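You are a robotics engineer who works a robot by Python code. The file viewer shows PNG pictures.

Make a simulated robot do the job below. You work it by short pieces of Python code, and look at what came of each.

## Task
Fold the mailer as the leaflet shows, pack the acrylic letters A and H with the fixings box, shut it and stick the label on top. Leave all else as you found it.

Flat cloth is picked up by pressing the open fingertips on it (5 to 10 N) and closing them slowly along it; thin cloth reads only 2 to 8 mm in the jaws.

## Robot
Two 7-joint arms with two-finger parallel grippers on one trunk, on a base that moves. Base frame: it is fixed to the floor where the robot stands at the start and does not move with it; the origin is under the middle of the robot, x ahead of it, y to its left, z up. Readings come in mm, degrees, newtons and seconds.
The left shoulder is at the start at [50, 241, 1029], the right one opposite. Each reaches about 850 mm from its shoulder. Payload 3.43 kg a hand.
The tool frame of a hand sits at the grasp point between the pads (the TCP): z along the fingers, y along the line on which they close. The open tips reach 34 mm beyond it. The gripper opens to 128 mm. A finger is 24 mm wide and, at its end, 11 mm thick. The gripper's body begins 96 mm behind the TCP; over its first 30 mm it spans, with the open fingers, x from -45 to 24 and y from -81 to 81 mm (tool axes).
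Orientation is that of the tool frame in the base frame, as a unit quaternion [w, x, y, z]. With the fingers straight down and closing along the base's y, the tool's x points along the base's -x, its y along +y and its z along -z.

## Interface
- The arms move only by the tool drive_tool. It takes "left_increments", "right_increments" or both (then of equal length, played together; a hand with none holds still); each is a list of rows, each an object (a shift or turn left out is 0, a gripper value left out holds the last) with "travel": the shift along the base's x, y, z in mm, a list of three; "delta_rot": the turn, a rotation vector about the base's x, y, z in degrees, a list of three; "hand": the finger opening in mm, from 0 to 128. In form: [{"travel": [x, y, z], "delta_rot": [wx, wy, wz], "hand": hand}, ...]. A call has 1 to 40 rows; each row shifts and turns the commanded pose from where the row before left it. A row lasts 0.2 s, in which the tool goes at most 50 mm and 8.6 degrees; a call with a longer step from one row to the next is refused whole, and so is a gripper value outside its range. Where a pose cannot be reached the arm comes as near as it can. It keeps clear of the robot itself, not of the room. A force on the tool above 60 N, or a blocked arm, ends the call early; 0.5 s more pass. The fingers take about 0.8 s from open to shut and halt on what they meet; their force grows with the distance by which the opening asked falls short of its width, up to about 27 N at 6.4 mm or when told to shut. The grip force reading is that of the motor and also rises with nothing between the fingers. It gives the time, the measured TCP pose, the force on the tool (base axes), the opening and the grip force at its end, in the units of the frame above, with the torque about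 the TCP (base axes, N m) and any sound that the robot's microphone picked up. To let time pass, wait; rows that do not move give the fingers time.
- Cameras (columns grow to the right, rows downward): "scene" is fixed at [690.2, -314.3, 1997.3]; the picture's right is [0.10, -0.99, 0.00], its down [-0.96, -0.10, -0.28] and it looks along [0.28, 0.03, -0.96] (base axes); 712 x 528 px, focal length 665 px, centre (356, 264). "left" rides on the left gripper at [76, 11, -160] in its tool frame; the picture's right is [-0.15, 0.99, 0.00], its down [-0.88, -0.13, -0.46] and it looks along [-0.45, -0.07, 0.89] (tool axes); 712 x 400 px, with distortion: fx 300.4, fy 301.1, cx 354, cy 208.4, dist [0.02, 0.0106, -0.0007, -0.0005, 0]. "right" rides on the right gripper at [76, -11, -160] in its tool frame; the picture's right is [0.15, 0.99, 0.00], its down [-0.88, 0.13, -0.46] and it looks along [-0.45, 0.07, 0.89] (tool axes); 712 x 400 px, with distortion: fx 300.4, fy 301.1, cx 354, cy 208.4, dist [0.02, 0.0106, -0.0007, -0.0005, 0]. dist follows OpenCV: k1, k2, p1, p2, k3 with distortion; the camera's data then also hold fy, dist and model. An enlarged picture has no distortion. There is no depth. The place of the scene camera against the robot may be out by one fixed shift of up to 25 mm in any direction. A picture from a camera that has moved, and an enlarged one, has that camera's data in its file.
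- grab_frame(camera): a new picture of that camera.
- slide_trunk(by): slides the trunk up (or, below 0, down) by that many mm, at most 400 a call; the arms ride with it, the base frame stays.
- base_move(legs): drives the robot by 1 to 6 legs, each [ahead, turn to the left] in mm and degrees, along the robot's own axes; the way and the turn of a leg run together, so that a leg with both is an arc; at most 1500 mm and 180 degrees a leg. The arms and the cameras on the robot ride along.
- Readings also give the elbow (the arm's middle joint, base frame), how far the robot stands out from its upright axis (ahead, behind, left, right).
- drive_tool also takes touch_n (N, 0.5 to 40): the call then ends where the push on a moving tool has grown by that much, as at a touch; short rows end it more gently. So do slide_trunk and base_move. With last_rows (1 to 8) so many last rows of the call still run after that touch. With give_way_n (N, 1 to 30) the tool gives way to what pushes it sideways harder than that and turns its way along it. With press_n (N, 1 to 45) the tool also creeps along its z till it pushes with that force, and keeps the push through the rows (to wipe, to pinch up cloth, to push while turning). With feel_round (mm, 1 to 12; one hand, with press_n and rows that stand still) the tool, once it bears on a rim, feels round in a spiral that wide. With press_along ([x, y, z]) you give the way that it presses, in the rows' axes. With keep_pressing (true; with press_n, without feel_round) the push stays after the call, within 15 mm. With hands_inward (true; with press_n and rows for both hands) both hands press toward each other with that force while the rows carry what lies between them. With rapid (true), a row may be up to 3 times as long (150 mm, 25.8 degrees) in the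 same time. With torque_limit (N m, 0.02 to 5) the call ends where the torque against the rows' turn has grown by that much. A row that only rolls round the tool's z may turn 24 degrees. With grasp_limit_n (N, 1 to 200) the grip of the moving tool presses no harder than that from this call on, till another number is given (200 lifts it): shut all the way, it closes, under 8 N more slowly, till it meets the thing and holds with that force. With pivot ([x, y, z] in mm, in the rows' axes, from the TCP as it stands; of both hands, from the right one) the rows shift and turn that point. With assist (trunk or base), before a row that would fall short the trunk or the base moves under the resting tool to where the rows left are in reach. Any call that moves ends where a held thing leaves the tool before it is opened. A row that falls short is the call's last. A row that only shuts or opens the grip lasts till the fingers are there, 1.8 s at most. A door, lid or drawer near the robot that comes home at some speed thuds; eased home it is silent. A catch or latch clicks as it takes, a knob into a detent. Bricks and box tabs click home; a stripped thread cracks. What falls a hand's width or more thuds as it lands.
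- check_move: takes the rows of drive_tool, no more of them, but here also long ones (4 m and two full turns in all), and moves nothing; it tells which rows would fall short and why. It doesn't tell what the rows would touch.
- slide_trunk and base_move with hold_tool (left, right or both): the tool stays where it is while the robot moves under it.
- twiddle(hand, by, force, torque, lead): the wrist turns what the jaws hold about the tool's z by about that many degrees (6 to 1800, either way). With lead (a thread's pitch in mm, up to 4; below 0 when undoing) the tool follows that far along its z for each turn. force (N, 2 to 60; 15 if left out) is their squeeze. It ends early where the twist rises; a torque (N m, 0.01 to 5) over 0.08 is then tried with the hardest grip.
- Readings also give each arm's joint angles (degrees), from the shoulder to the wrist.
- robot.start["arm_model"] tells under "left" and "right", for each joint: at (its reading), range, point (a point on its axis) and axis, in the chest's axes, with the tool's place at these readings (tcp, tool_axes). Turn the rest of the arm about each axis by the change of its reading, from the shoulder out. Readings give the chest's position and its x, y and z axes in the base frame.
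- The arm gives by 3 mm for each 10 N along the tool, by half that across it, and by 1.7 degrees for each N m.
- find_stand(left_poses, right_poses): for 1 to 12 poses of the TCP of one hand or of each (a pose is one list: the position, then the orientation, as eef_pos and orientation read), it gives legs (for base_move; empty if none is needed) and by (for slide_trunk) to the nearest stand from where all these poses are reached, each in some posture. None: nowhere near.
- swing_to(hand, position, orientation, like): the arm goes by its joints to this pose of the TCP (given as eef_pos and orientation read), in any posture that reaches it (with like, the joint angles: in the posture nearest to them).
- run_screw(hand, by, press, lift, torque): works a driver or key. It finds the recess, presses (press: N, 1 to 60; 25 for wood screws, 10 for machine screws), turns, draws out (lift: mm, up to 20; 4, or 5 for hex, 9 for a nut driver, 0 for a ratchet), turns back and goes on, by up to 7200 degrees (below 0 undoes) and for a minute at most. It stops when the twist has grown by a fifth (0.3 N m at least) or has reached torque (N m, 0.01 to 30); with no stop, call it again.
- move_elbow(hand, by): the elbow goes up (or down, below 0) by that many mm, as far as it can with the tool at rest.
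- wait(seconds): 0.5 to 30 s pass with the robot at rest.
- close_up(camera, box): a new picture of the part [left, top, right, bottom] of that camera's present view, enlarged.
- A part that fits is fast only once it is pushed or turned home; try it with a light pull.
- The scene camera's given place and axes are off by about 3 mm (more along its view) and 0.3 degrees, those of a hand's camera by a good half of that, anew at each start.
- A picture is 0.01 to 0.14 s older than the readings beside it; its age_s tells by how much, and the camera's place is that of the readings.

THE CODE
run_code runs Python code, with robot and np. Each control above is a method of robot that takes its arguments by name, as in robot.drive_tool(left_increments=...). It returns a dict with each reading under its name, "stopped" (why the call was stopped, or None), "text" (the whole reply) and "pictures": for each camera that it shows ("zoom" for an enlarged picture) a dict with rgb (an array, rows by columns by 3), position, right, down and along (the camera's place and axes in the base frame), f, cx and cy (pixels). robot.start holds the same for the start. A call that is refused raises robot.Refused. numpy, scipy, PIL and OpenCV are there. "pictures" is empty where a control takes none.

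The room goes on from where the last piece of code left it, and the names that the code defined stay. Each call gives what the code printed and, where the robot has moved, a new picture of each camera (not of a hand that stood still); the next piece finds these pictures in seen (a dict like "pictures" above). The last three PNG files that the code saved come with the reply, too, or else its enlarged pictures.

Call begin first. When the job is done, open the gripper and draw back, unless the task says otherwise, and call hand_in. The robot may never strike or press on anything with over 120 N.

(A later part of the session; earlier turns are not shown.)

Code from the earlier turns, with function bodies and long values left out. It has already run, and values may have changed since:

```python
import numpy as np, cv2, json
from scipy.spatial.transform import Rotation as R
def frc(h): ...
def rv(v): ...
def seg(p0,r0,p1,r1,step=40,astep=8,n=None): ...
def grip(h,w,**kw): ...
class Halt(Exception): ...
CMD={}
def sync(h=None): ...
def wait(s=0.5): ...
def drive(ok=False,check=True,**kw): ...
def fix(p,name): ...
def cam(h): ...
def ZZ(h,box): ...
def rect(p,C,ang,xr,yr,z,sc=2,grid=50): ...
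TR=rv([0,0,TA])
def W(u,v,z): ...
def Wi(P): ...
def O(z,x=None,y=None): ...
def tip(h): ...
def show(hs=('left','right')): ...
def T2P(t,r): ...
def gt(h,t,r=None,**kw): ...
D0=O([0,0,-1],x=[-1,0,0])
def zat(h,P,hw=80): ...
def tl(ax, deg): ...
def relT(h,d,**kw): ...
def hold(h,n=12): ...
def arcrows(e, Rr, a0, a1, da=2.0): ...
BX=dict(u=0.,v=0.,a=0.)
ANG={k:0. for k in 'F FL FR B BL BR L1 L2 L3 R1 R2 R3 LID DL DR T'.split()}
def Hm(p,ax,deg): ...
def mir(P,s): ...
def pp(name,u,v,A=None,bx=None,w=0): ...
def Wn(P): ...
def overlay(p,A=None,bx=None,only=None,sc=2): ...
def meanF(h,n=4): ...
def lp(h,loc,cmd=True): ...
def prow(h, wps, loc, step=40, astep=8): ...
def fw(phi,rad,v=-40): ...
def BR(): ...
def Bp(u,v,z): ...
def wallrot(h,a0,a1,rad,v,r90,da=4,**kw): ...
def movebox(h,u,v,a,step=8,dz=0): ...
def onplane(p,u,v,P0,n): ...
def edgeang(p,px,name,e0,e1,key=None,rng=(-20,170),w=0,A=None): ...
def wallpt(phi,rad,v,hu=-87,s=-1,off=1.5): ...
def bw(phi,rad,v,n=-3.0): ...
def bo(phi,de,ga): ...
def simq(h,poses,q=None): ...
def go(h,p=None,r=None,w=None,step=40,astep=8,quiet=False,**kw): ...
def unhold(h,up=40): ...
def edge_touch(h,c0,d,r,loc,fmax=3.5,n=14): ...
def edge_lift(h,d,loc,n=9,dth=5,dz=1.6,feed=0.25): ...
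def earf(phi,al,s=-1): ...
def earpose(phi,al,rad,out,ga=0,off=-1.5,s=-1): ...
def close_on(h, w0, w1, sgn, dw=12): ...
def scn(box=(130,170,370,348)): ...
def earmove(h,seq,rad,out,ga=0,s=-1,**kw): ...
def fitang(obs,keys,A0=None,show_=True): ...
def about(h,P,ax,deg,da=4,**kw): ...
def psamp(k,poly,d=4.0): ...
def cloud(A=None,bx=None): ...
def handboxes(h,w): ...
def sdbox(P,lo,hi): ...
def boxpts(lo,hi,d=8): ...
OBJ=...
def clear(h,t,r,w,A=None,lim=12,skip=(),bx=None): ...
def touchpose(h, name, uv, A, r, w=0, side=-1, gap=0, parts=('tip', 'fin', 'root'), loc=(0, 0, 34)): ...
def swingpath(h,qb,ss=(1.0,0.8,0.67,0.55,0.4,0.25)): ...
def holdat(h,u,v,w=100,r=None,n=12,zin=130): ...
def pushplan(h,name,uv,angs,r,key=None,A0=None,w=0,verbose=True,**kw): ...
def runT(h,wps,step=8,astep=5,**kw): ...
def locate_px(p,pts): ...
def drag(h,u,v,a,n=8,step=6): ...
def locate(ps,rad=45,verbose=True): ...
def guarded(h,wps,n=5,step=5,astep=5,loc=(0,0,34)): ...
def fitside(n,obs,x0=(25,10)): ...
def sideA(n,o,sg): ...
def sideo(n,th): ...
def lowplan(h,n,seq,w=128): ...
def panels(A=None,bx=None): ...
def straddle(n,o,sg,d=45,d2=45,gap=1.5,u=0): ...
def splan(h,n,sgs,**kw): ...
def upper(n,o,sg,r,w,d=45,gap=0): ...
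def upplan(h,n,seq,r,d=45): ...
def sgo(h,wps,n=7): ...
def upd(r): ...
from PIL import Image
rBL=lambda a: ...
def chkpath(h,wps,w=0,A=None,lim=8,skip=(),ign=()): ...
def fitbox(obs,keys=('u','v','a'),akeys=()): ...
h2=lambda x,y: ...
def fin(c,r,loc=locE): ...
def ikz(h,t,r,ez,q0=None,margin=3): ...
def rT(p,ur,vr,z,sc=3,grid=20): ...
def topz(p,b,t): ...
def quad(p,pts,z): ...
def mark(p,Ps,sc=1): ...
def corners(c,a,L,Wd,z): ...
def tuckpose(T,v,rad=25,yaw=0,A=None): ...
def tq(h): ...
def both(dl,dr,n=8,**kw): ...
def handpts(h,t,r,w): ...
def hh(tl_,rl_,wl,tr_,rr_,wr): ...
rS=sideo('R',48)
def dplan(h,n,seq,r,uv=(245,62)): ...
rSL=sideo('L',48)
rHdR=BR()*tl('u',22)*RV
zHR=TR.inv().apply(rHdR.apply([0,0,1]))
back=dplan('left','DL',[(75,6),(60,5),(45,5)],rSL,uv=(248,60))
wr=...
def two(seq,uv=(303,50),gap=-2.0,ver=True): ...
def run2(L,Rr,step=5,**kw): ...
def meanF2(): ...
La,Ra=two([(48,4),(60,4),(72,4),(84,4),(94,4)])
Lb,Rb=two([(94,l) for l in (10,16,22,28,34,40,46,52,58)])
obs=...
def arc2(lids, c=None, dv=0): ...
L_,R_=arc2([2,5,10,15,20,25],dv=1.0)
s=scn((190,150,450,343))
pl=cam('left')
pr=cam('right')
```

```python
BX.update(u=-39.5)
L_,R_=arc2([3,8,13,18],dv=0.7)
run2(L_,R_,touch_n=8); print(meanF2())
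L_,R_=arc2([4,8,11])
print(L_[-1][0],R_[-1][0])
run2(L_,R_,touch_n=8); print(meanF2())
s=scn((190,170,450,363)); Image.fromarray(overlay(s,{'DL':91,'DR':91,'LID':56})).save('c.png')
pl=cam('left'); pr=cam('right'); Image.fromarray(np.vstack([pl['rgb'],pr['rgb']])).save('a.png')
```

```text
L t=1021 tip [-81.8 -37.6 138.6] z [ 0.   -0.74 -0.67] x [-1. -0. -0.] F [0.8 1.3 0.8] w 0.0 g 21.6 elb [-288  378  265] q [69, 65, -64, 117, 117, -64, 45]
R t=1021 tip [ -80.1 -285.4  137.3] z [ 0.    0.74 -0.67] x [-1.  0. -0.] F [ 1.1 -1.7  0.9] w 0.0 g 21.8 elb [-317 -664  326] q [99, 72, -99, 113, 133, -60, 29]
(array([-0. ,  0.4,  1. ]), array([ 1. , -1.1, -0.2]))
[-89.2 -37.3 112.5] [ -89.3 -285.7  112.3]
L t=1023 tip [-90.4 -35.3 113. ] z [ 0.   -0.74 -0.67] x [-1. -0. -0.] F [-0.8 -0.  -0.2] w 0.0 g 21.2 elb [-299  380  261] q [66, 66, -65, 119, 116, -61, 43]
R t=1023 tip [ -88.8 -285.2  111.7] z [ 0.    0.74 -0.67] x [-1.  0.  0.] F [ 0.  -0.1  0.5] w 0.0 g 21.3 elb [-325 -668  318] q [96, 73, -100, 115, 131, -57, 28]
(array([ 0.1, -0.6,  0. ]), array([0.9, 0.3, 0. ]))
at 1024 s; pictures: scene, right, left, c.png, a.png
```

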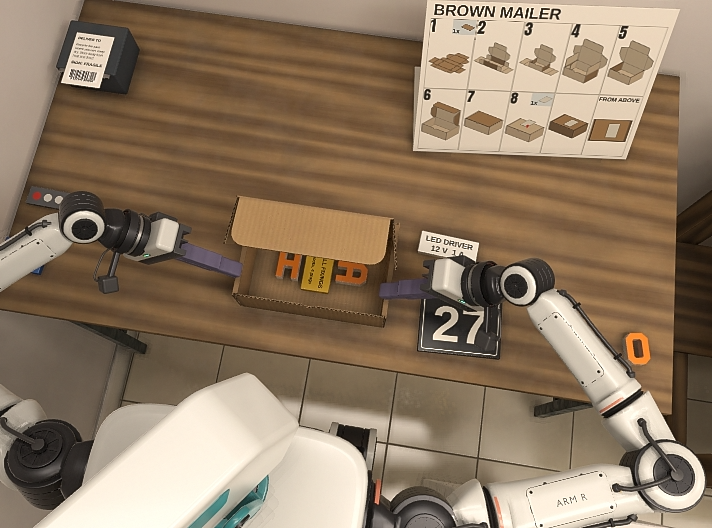

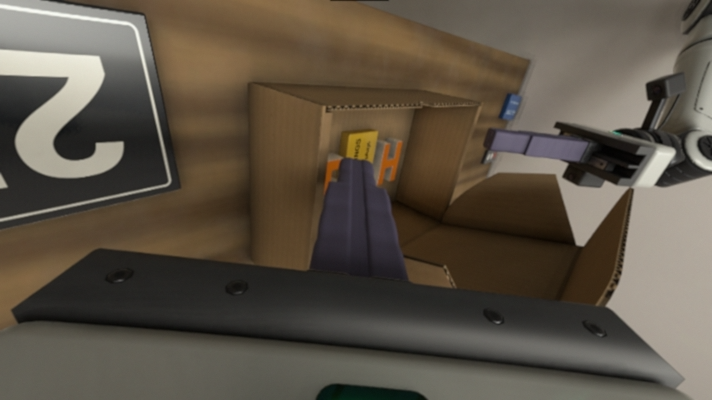

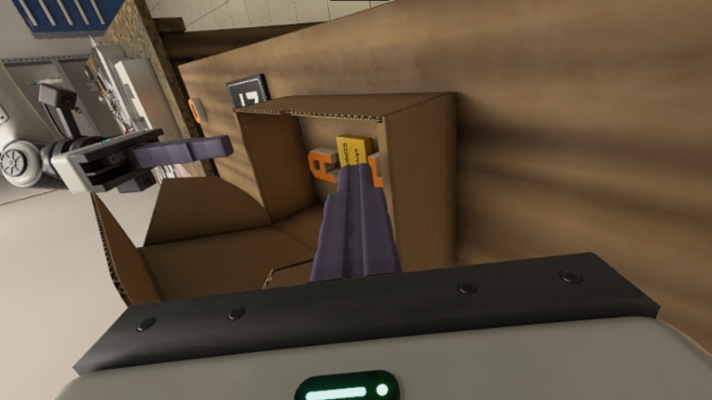

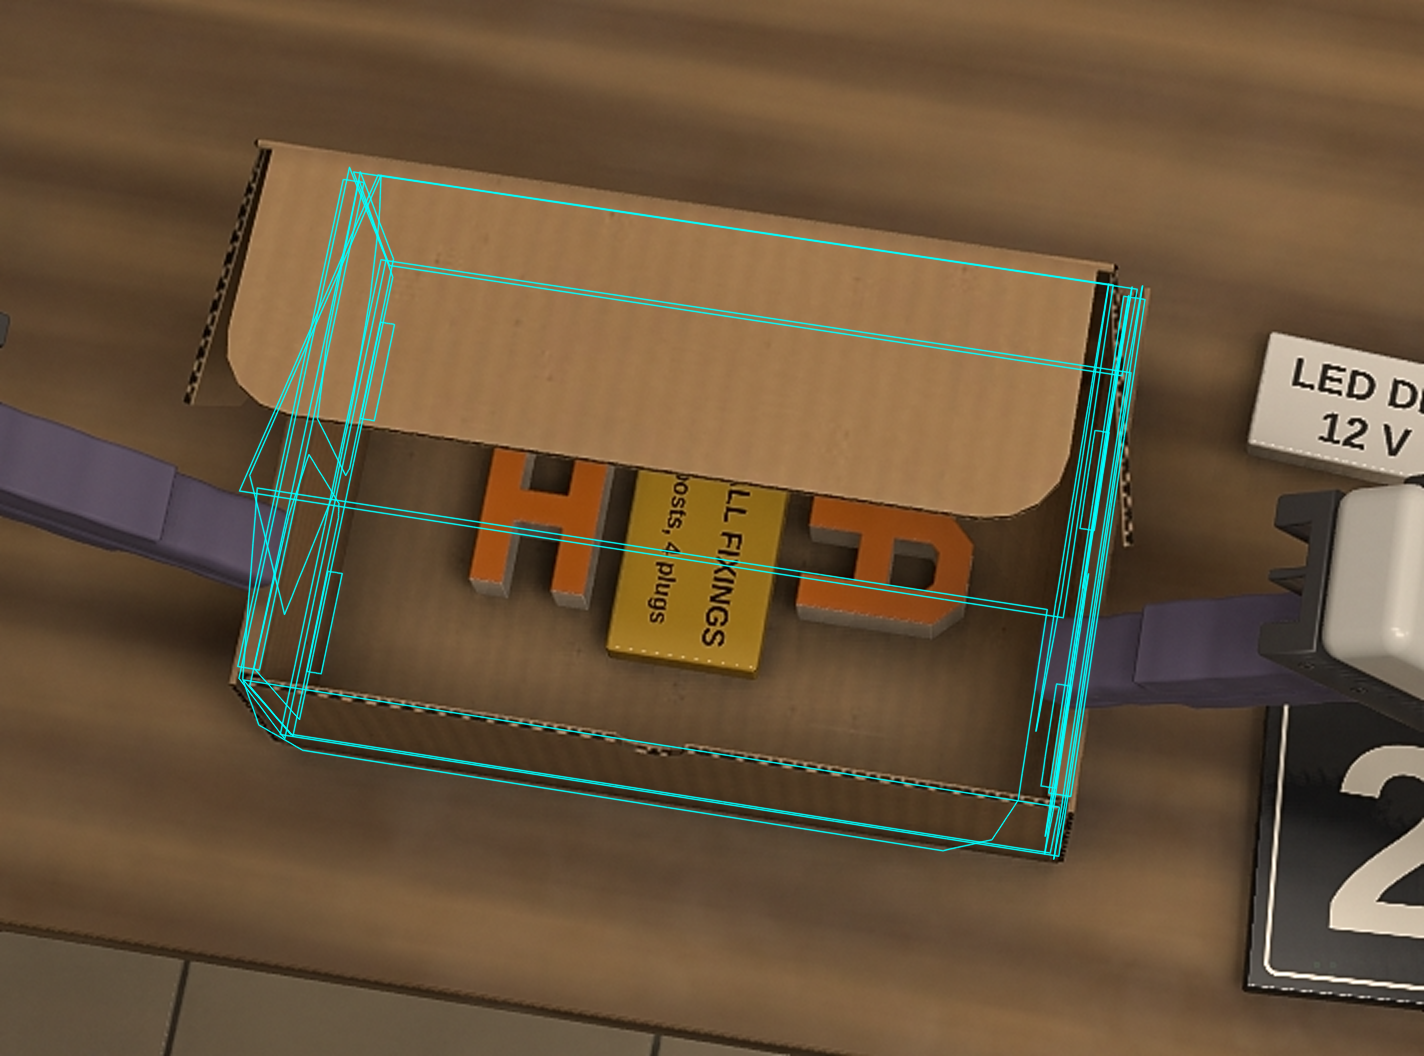

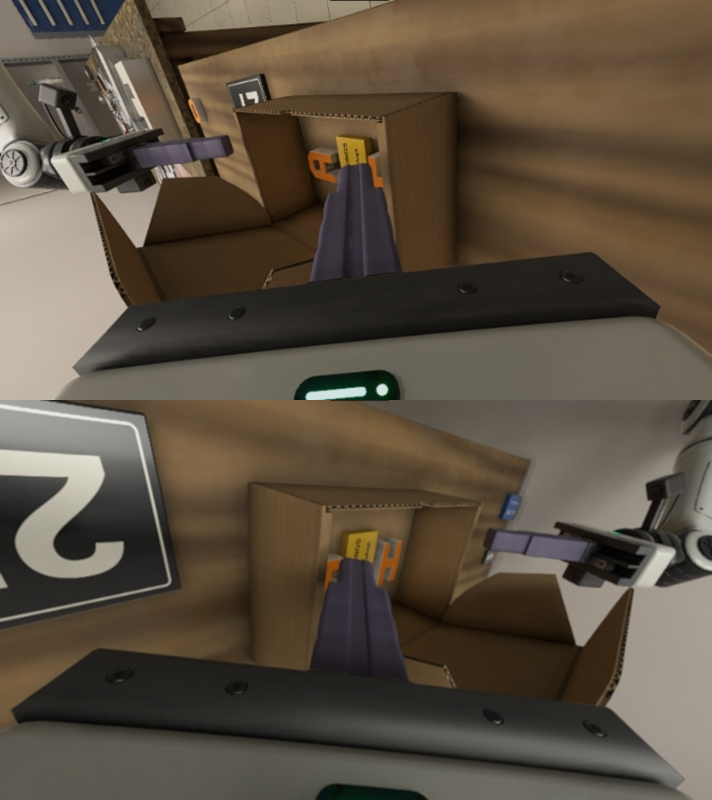

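```python
obs=[(s,h2(233,684),'L1',-88,222),(s,h2(278,741),'base',-88,134),(s,h2(1061,860),'base',-88,-134),(s,h2(1071,813),'R1',-88,-222),(s,h2(261,145),'LID',344,123),(s,h2(1114,269),'LID',344,-123),(s,h2(190,402),'DL',310,202),(s,h2(1126,545),'DR',310,-202)]
ANG.update(DL=80,DR=80,LID=19)
f=fitbox(obs,akeys=('LID','DL','DR')); ANG.update(LID=f['LID'],DL=f['DL'],DR=f['DR']); BX.update(u=f['u']+0.5,v=f['v']+0.3,a=f['a'])
zl=zat('left',W(*Bp(75,-123,95)),hw=60); zr=zat('right',W(*Bp(75,123,95)),hw=60)
Image.fromarray(np.hstack([zl['rgb'],zr['rgb']])).save('a.png')
Image.fromarray(overlay(s)).save('c.png')
```

```text
{'u': -41.24, 'v': -161.6, 'a': 0.18, 'LID': 18.76, 'DL': 75.87, 'DR': 78.3} [ 2.8  0.2  0.7  1.  -1.1  1.1 -3.1 -1.3 -0.8  0.8  1.   1.3  0.4 -1.1 -0.1 -1.7]
at 1024 s; pictures: a.png, c.png
```

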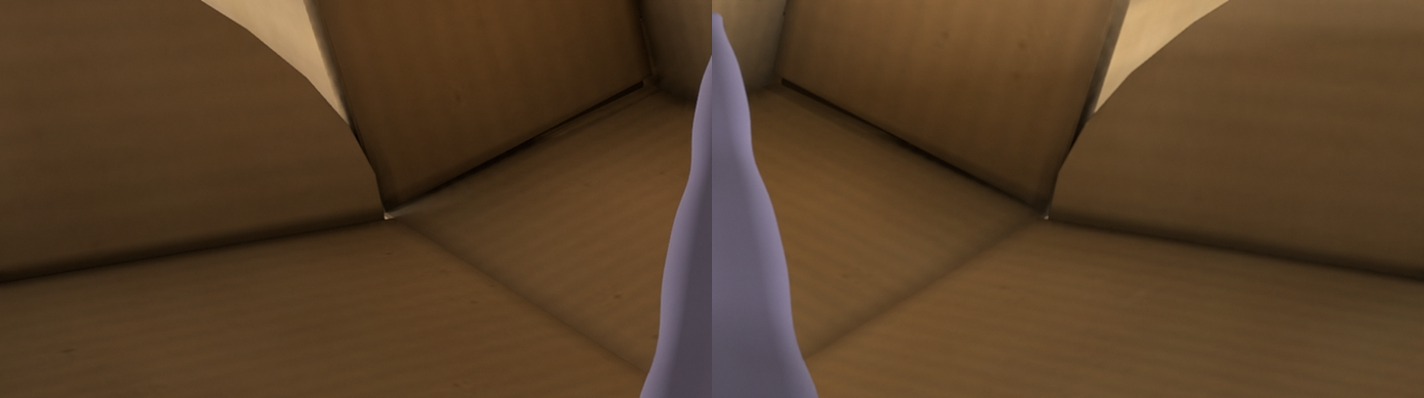

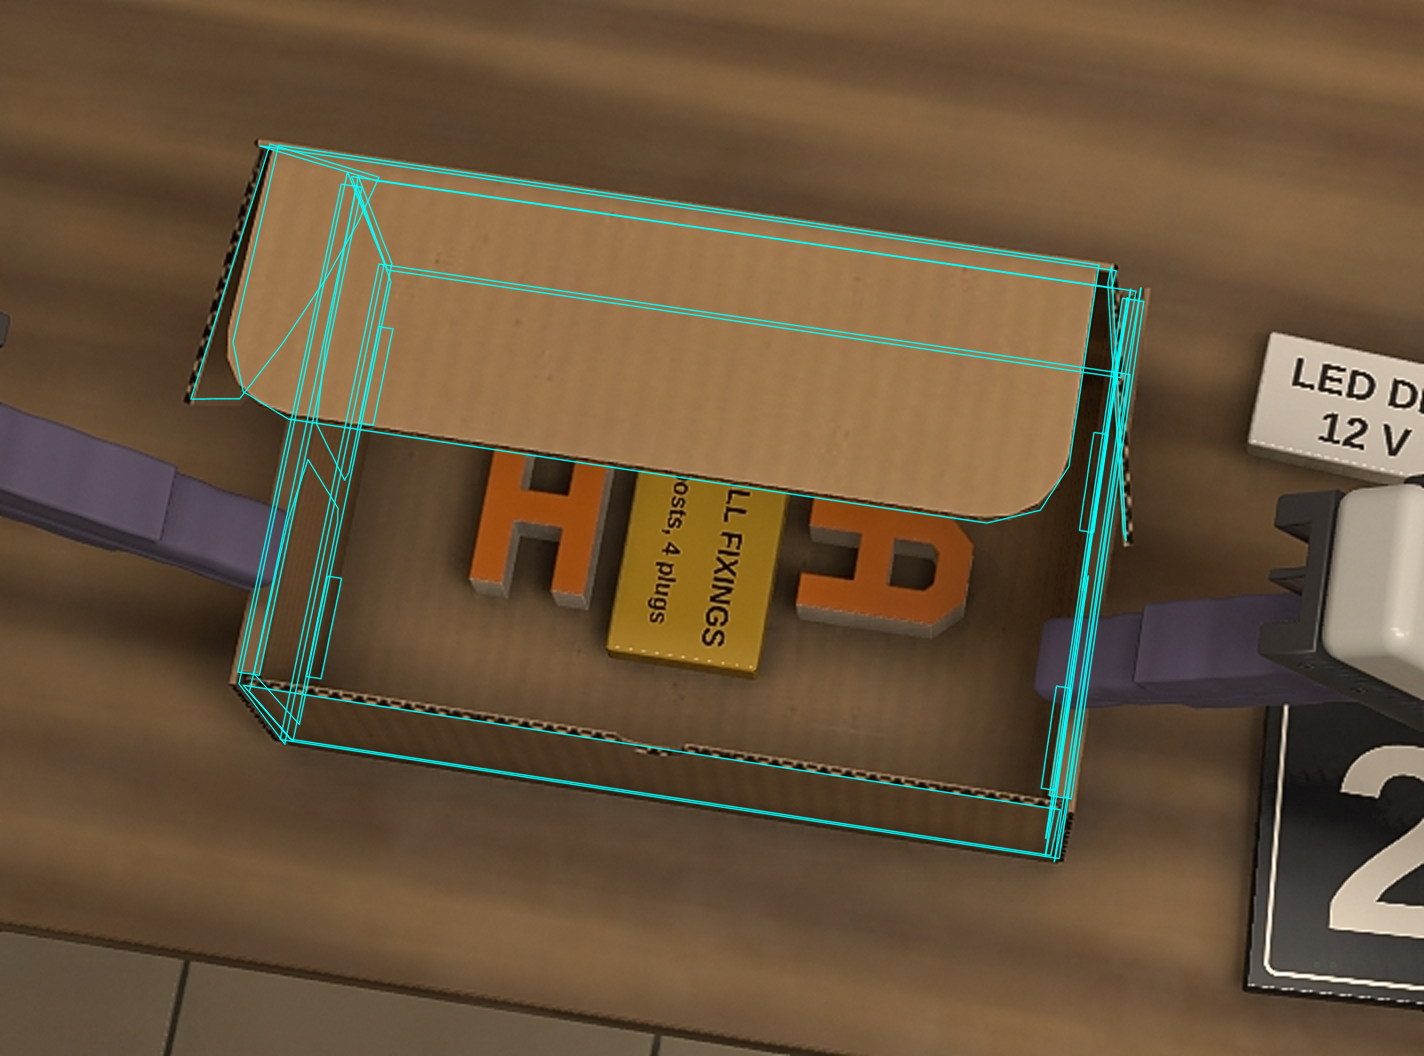

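```python
def lidframe(A):
    M=panels(A)['LID'][0]; return M[:3,0],M[:3,1],M[:3,2]   # h (along lid), v, n (inner normal)
def dist_part(h,t,r,w,P,parts):
    rT=TR.inv()*r; p=np.array(t,float)-34*rT.as_matrix()[:,2]; Q=rT.inv().apply(P-p)
    return min(sdbox(Q,*b).min() for k,b in handboxes(h,w).items() if k.startswith(parts))
def corner(h,lid,a,hh_=125,w=50,yaw=20,tilt=18,gA=0,gB=0):
    s=1 if h=='left' else -1; nm='DL' if s>0 else 'DR'; A={'LID':lid,nm:a}
    eh,ev,en=lidframe(A); cy,sy,ct,st_=np.cos(np.radians(yaw)),np.sin(np.radians(yaw)),np.cos(np.radians(tilt)),np.sin(np.radians(tilt))
    z0=-s*ev*cy+en*sy; z=z0*ct-eh*st_; x=eh*ct+z0*st_; y=np.cross(z,x); r=TR*R.from_matrix(np.stack([x,y,z],1))
    sA=1 if y@en<0 else -1     # finger behind the lid
    cA=[np.array([i*12,sA*w/2,0]) for i in(-1,1)]; cB=[np.array([i*12,-sA*(w/2+j*11),0]) for i in(-1,1) for j in(0,1)]
    Rm=np.stack([x,y,z],1); O_=pp('LID',175,0,A,w=-3); MF=panels(A)[nm][0]; nf=MF[:3,2]; OF=(MF@[300,s*123,-3,1])[:3]
    dA=max((Rm@c)@en for c in cA); dB=max((Rm@c)@nf for c in cB)
    t=np.linalg.solve(np.stack([en,nf,eh]),[O_@en-dA-gA,OF@nf-dB-gB,O_@eh+hh_])
    return t,r
for h in('left','right'):
    print(h)
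    for lid,a,gA in((19,66,8),(19,78,4),(19,93,1),(35,93,0),(55,93,0)):
        t,r=corner(h,lid,a,gA=gA); nm='DL' if h=='left' else 'DR'
        print(lid,a,t-[BX['u'],BX['v'],0],clear(h,t,r,50,{'LID':lid,nm:a},lim=8))
```

```text
left
19 66 [ 36.1 137.2 200.5] ['DL/tip+ 0.8']
19 78 [ 32.3 128.4 199.2] ['LID/tip- 4.1', 'DL/tip+ 0.9']
19 93 [ 29.5 117.2 198.3] ['LID/tip- 1.1', 'DL/tip+ 0.7']
35 93 [  0.  117.1 177.3] ['LID/tip- 0.1', 'DL/tip+ 1.4']
55 93 [-25.9 117.  141.7] ['LID/tip- 0.1', 'DL/tip+ 1.4']
right
19 66 [  37.  -137.   200.5] ['DR/tip- 0.9']
19 78 [  33.1 -128.2  199.2] ['LID/tip+ 4.2', 'DR/tip- 0.8']
19 93 [  30.3 -117.   198.3] ['LID/tip+ 1.6', 'DR/tip- 1.4']
35 93 [   0.7 -117.1  177.3] ['LID/tip+ 0.7', 'DR/tip- 1.3']
55 93 [ -25.2 -117.1  141.7] ['LID/tip+ 0.7', 'DR/tip- 1.3']
at 1024 s; pictures: none, as the robot has not moved
```

```python
def cor2(seq,**kw):
    L=[corner('left',l,a,gA=g,**kw) for l,a,g in seq]; Rr=[corner('right',l,a,gA=g,**kw) for l,a,g in seq]; return L,Rr
l0=ANG['LID']
L0,R0=cor2([(l0,70,9)])
preL=[(Bp(-45,175,135),rSL,50),(L0[0][0]+[0,45,10],L0[0][1])]; preR=[(Bp(-45,-175,135),rS,50),(R0[0][0]+[0,-45,10],R0[0][1])]
Lc,Rc=cor2([(l0,80,6),(l0,96,2),(30,96,-1),(42,96,-1),(56,96,-1)])
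chkpath('left',preL+L0,w=50); chkpath('left',preL+L0+Lc,w=50,skip=('DL','LID','T','DR'))
chkpath('right',preR+R0+Rc,w=50,skip=('DL','LID','T','DR'))
```

```text
[-86.  14. 135.] [ 66  72 -62 115 123 -67  36] err 0.0 elb [-323.  395.  274.] {}
[ -3.  17. 211.] [ 77  53 -67  75 145 -88  83] err 0.0 elb [-232.  341.  272.] {}
[ -3. -28. 201.] [ 76  50 -68  79 143 -81  85] err 0.0 elb [-221.  329.  266.] {'DL/tip+': 4.4}
elbow v range 329.0 395.0
[-86.  14. 135.] [ 66  72 -62 115 123 -67  36] err 0.0 elb [-323.  395.  274.] {}
[ -3.  17. 211.] [ 77  53 -67  75 145 -88  83] err 0.0 elb [-232.  341.  272.] {}
[ -3. -28. 201.] [ 76  50 -68  79 143 -81  85] err 0.0 elb [-221.  329.  266.] {}
[ -6. -35. 200.] [ 76  50 -68  80 143 -80  85] err 0.0 elb [-221.  329.  265.] {}
[-10. -46. 199.] [ 75  49 -69  82 143 -78  86] err 0.0 elb [-220.  328.  264.] {}
[-33. -47. 184.] [ 72  56 -67  95 139 -69  80] err 0.0 elb [-251.  353.  260.] {}
[-52. -47. 165.] [ 67  63 -66 106 135 -60  71] err 0.0 elb [-282.  373.  257.] {}
[-68. -47. 139.] [ 60  69 -65 116 132 -48  59] err 0.0 elb [-317.  389.  255.] {}
elbow v range 328.0 395.0
[ -85. -336.  135.] [ 98  78 -98 110 135 -67  22] err 0.0 elb [-352. -676.  319.] {}
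[  -2. -339.  211.] [ 96  55 -98  67 161 -91  69] err 0.0 elb [-242. -621.  327.] {}
[  -2. -294.  201.] [ 95  53 -98  73 161 -84  70] err 0.0 elb [-234. -614.  325.] {}
[  -5. -288.  200.] [ 95  54 -98  75 161 -82  71] err 0.0 elb [-235. -615.  324.] {}
[  -9. -276.  199.] [ 95  54 -98  77 161 -80  71] err 0.0 elb [-235. -615.  324.] {}
[ -33. -276.  184.] [ 94  62 -98  90 156 -71  64] err 0.0 elb [-270. -640.  320.] {}
[ -51. -276.  165.] [ 92  69 -97 101 152 -62  55] err 0.0 elb [-304. -659.  313.] {}
[ -67. -276.  139.] [ 88  76 -97 111 149 -51  41] err 0.0 elb [-339. -672.  304.] {}
elbow v range -676.0 -614.0
at 1024 s; pictures: none, as the robot has not moved
```

```python
upd(robot.move_elbow(hand='left',by=-30)); upd(robot.move_elbow(hand='right',by=-50))
preL[0]=(Bp(-35,165,140),rSL); preR[0]=(Bp(-35,-165,140),rS)
run2(preL[:1],preR[:1],step=15)
drive(left_increments=[dict(hand=50)],right_increments=[dict(hand=50)])
run2(preL[1:],preR[1:],step=15)
run2(L0,R0,step=8,touch_n=4)
run2(Lc[:2],Rc[:2],step=4,touch_n=8); print(meanF2())
s=scn((190,170,450,363)); Image.fromarray(overlay(s,{'DL':93,'DR':93})).save('c.png')
```

```text
L t=1028 tip [-78.7   3.6 140.2] z [ 0.   -0.74 -0.67] x [-1. -0. -0.] F [-0.4  0.1  0.3] w 0.0 g 20.7 elb [-312  382  244] q [56, 66, -47, 114, 118, -72, 41]
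R t=1028 tip [ -72.6 -324.8  140.5] z [ 0.    0.74 -0.67] x [-1.  0. -0.] F [-0.5 -0.7  0.3] w 0.0 g 21.1 elb [-332 -670  284] q [70, 74, -65, 108, 128, -72, 29]
L t=1032 tip [ -3.5  17.9 211.4] z [-0.21 -0.89 -0.39] x [-0.39 -0.29  0.87] F [ 0.5  0.  -0.2] w 50.3 g 0.0 elb [-227  333  244] q [70, 50, -54, 75, 138, -92, 88]
R t=1032 tip [  -1.9 -338.2  212. ] z [-0.22  0.89 -0.39] x [-0.39  0.29  0.87] F [ 0.  -0.6 -1.1] w 50.3 g 0.1 elb [-239 -619  280] q [81, 54, -72, 67, 148, -96, 78]
  >> stopped in row 6 (right hand): the force on the tool changed by as much as was asked; the commanded pose now lies on the row's line, as far along as the tool got
L t=1034 tip [ -6.4 -22.8 203.3] z [-0.21 -0.89 -0.4 ] x [-0.4  -0.29  0.87] F [ 0.   1.6 -0.1] w 50.3 g 0.0 elb [-221  322  242] q [69, 48, -56, 78, 137, -86, 89]
R t=1034 tip [  -3.1 -301.4  201.7] z [-0.22  0.89 -0.39] x [-0.4   0.28  0.87] F [-0.2 -0.2 -0.2] w 50.3 g 0.1 elb [-235 -611  276] q [79, 52, -72, 72, 147, -90, 79]
Traceback (most recent call last):
  File "code179", line 6, in <module>
    run2(L0,R0,step=8,touch_n=4)
    ~~~~^^^^^^^^^^^^^^^^^^^^^^^^
  File "code173", line 18, in run2
    if res['stopped']: show(); raise Halt('guard')
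                               ^^^^^^^^^^^^^^^^^^^
Halt: guard
at 1034 s; pictures: scene, right, left
```

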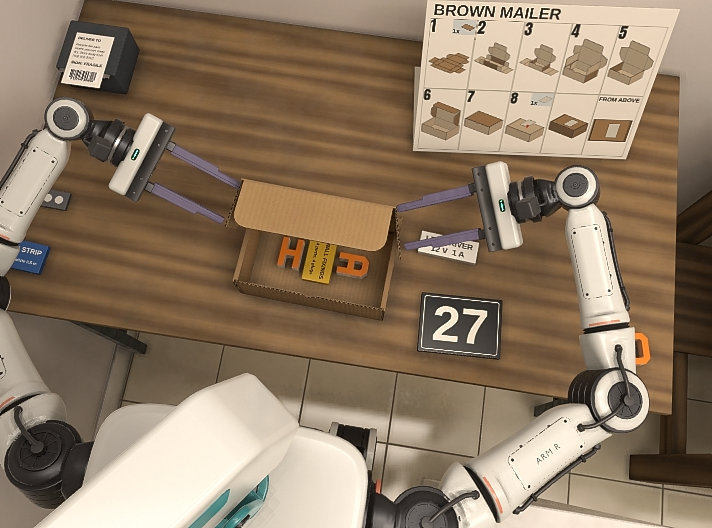

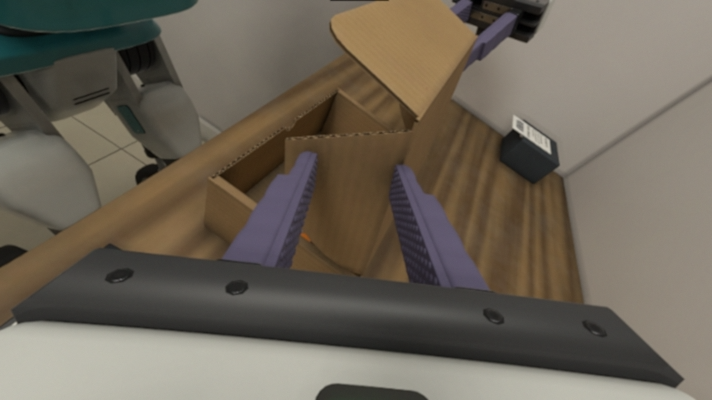

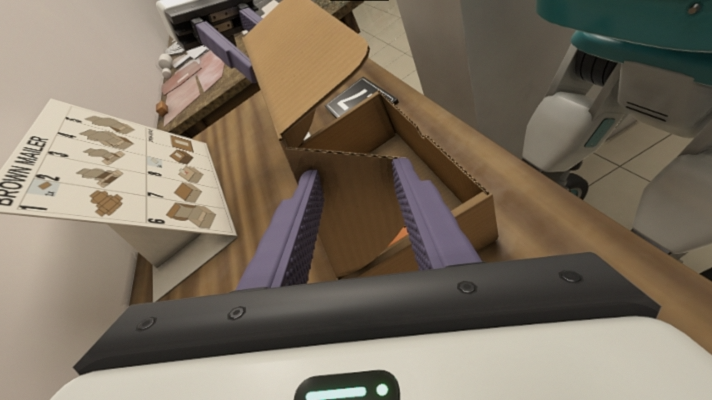

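```python
drive(left_increments=[dict(travel=TR.apply([0,8,0]).tolist())]*4,right_increments=[dict(travel=TR.apply([0,-8,0]).tolist())]*4); show()
s=scn((190,150,450,343)); Image.fromarray(overlay(s)).save('c.png')
```

```text
L t=1035 tip [ -5.5  10.9 201.5] z [-0.21 -0.89 -0.4 ] x [-0.39 -0.29  0.87] F [0.2 0.  0. ] w 50.3 g 0.0 elb [-229  331  242] q [68, 50, -55, 76, 138, -90, 87]
R t=1035 tip [   0.6 -331.3  202.5] z [-0.22  0.89 -0.39] x [-0.4   0.28  0.87] F [-0.2 -0.1  0.5] w 50.3 g 0.0 elb [-236 -617  275] q [79, 54, -71, 67, 147, -94, 77]
at 1035 s; pictures: scene, right, left, c.png
```

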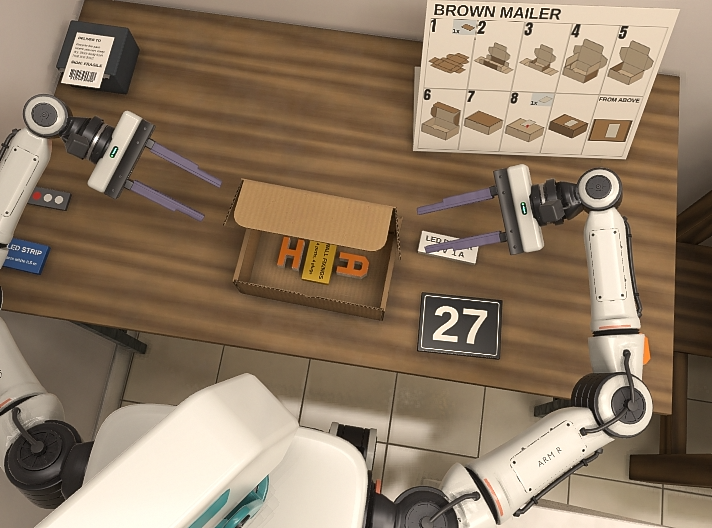

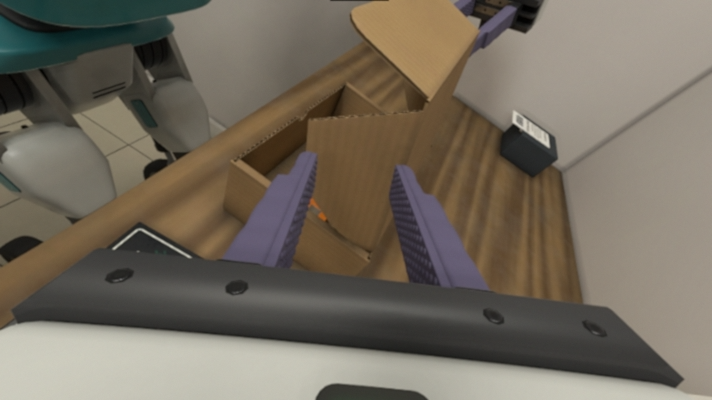

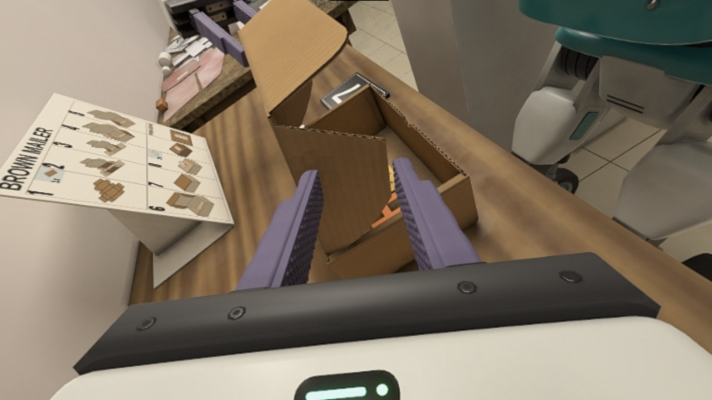

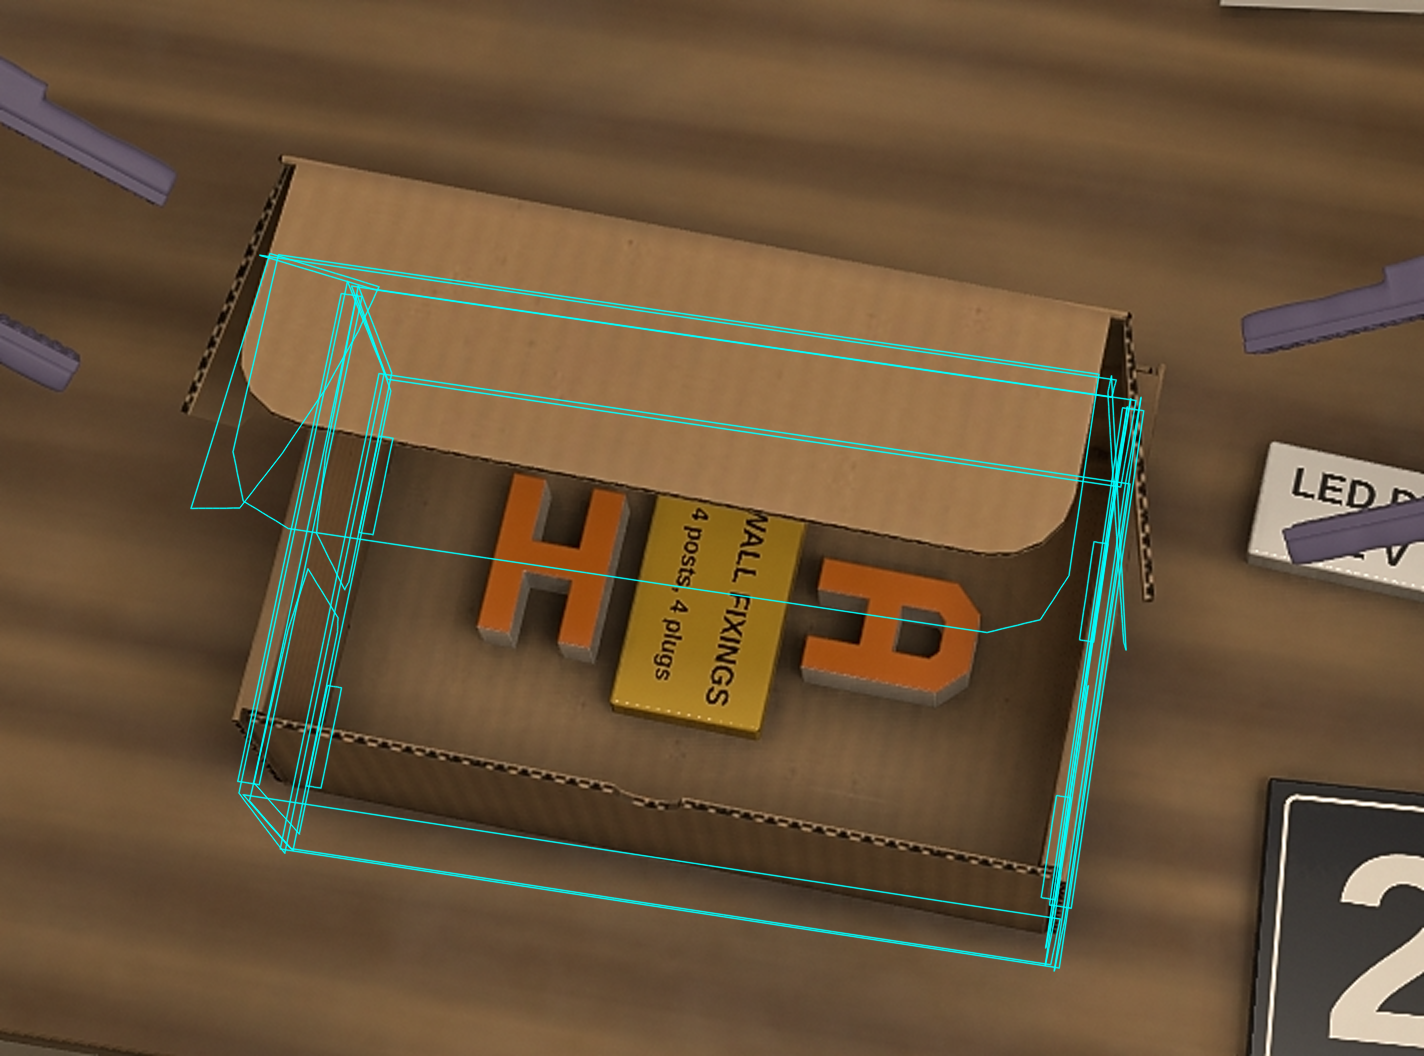

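```python
obs=[(s,h2(238,718),'L1',-88,222),(s,h2(284,780),'base',-88,134),(s,h2(1053,933),'base',-88,-134),(s,h2(1060,881),'R1',-88,-222),(s,h2(1160,368),'R1',88,-222),(s,h2(284,160),'LID',344,123),(s,h2(1127,317),'LID',344,-123),(s,h2(188,411),'DL',310,202),(s,h2(1146,600),'DR',310,-202)]
f=fitbox(obs,akeys=('LID','DL','DR')); ANG.update(LID=f['LID'],DL=f['DL'],DR=f['DR']); BX.update(u=f['u']+0.8,v=f['v']+0.3,a=f['a'])
def items(): OBJ['items']=np.vstack([boxpts([-42,-25,0],[46,29,18]),boxpts([-16,-90,0],[26,-33,20]),boxpts([-24,37,0],[34,78,20])]); OBJ['items']=np.array([Bp(*x) for x in OBJ['items']])
items()
l0=ANG['LID']
L0,R0=cor2([(l0,66,10)])
eV=rv([0,0,BX['a']]).apply([0,1,0])
preL=[(L0[0][0]+eV*32,L0[0][1])]; preR=[(R0[0][0]-eV*32,R0[0][1])]
chkpath('left',preL+L0,w=50); chkpath('right',preR+R0,w=50)
run2(preL,preR,step=8,touch_n=4)
pl=cam('left'); pr=cam('right'); Image.fromarray(overlay(pl)).save('a.png'); Image.fromarray(overlay(pr)).save('b.png')
```

```text
{'u': -23.09, 'v': -161.37, 'a': -2.43, 'LID': 16.89, 'DL': 72.22, 'DR': 74.75} [ 1.9  0.4 -1.   1.  -0.9  0.8 -1.6 -0.5 -1.5 -1.3  0.4  0.8  1.6  2.1  0.7 -1.3 -0.1 -1.9]
[ 27.   5. 203.] [ 74  41 -57  60 136 -98  84] err 0.0 elb [-192.  294.  250.] {}
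[ 26. -27. 203.] [ 73  39 -57  64 135 -93  86] err 0.0 elb [-188.  286.  246.] {'DL/tip+': 5.3}
elbow v range 286.0 314.0
[  13. -331.  203.] [ 79  53 -71  65 147 -93  79] err 0.0 elb [-233. -613.  276.] {}
[  15. -299.  203.] [ 79  51 -71  69 147 -89  81] err 0.0 elb [-227. -607.  275.] {'DR/tip-': 7.0}
elbow v range -613.0 -607.0
L t=1037 tip [ 28.    5.5 201.9] z [-0.26 -0.88 -0.39] x [-0.38 -0.28  0.88] F [-0.2  0.6 -0.1] w 50.3 g 0.1 elb [-195  295  249] q [73, 41, -56, 60, 136, -98, 84]
R t=1037 tip [  15.4 -329.5  203.7] z [-0.18  0.9  -0.39] x [-0.36  0.31  0.88] F [ 0.2  0.1 -0.2] w 50.3 g 0.1 elb [-231 -613  277] q [79, 52, -71, 65, 146, -93, 79]
at 1037 s; pictures: scene, right, left, a.png, b.png
```

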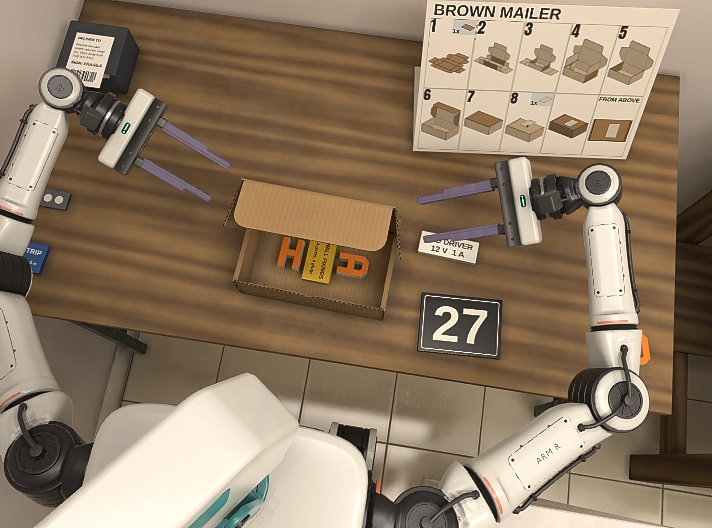

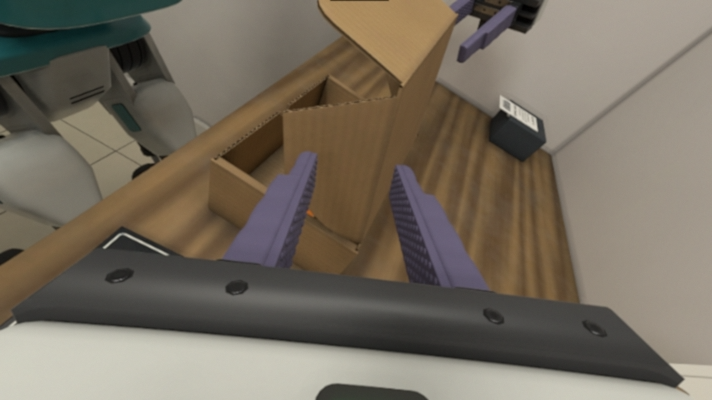

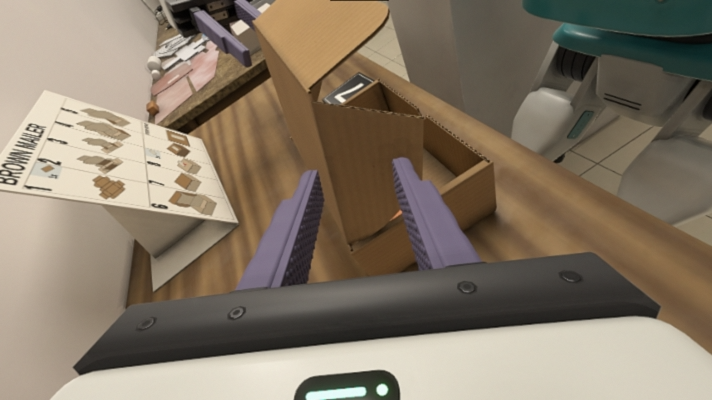

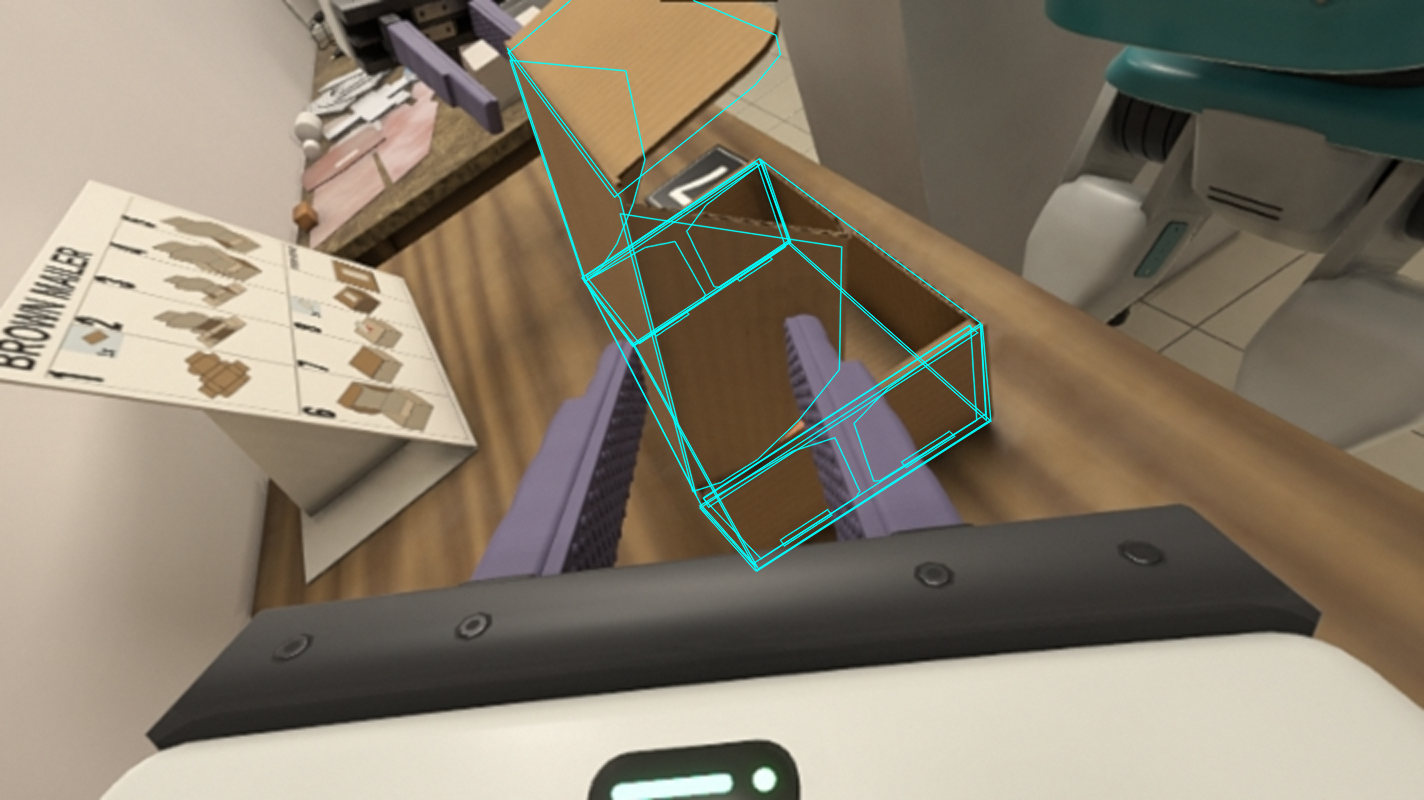

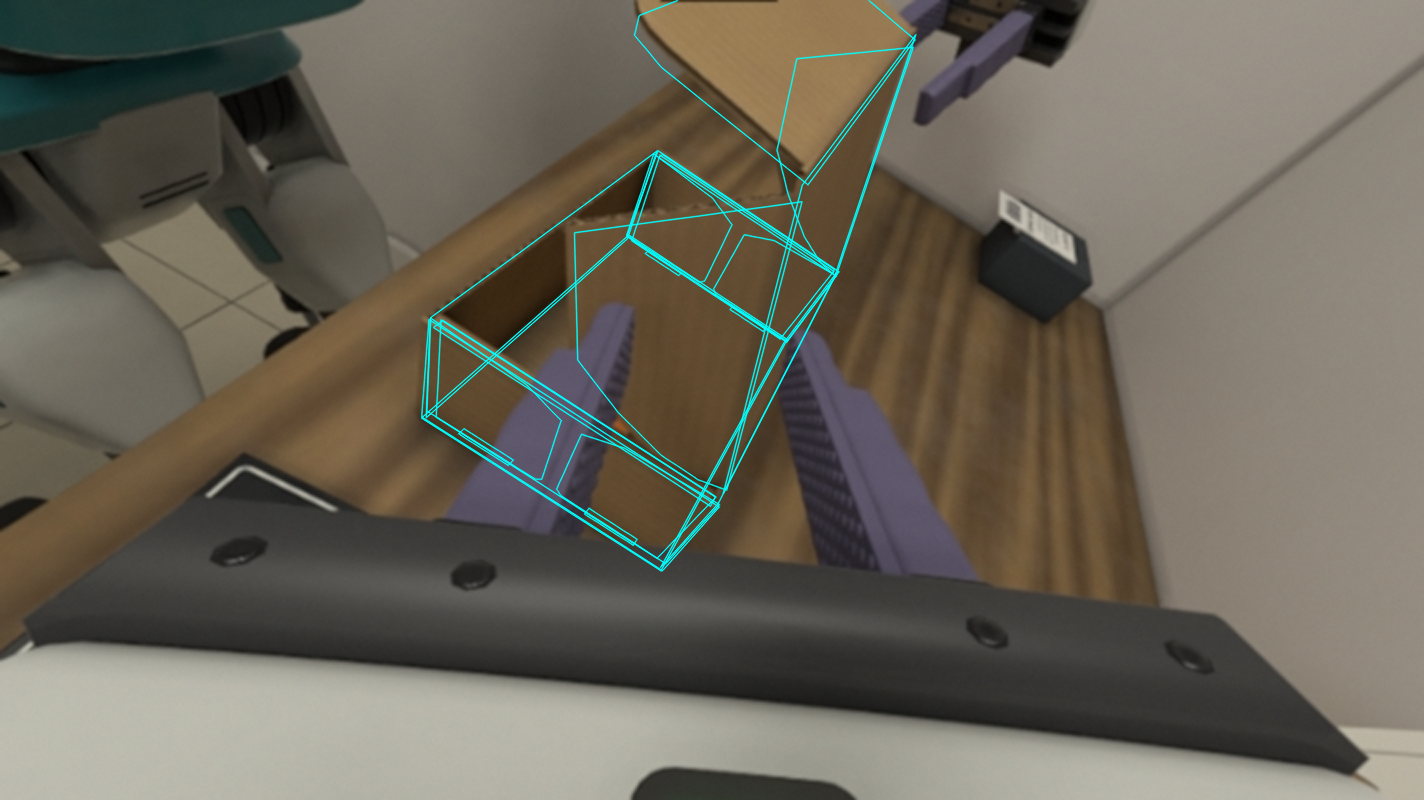

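```python
run2(L0,R0,step=8,touch_n=4)
Lc,Rc=cor2([(l0,80,7),(l0,96,3)])
run2(Lc,Rc,step=4,touch_n=8); print(meanF2())
s=scn((190,150,450,343)); Image.fromarray(overlay(s,{'DL':93,'DR':93})).save('c.png')
wait(3); print(meanF2())
```

```text
L t=1039 tip [ 27.2 -26.6 202.4] z [-0.26 -0.88 -0.39] x [-0.38 -0.28  0.88] F [-0.5 -0.5  0. ] w 50.3 g 0.1 elb [-187  284  242] q [73, 39, -56, 63, 134, -94, 86]
R t=1039 tip [  15.4 -297.1  203.9] z [-0.19  0.9  -0.39] x [-0.36  0.31  0.88] F [-0.5  0.1  0.3] w 50.3 g 0.0 elb [-228 -605  273] q [79, 50, -70, 69, 146, -89, 82]
L t=1041 tip [ 20.6 -47.2 197.9] z [-0.26 -0.88 -0.39] x [-0.38 -0.28  0.88] F [-0.1  2.   1.3] w 50.2 g 0.8 elb [-187  284  243] q [71, 38, -56, 67, 134, -90, 88]
R t=1041 tip [   9.2 -277.   202. ] z [-0.19  0.9  -0.39] x [-0.36  0.31  0.88] F [-1.2 -1.3  0.7] w 50.6 g 0.5 elb [-227 -605  276] q [78, 51, -71, 73, 146, -85, 83]
(array([-0.8,  1.4,  0.6]), array([-0.4, -2.2,  1.6]))
(array([-0.6,  1.4,  0.8]), array([-0.3, -2.3,  1.3]))
at 1045 s; pictures: scene, right, left, c.png
```

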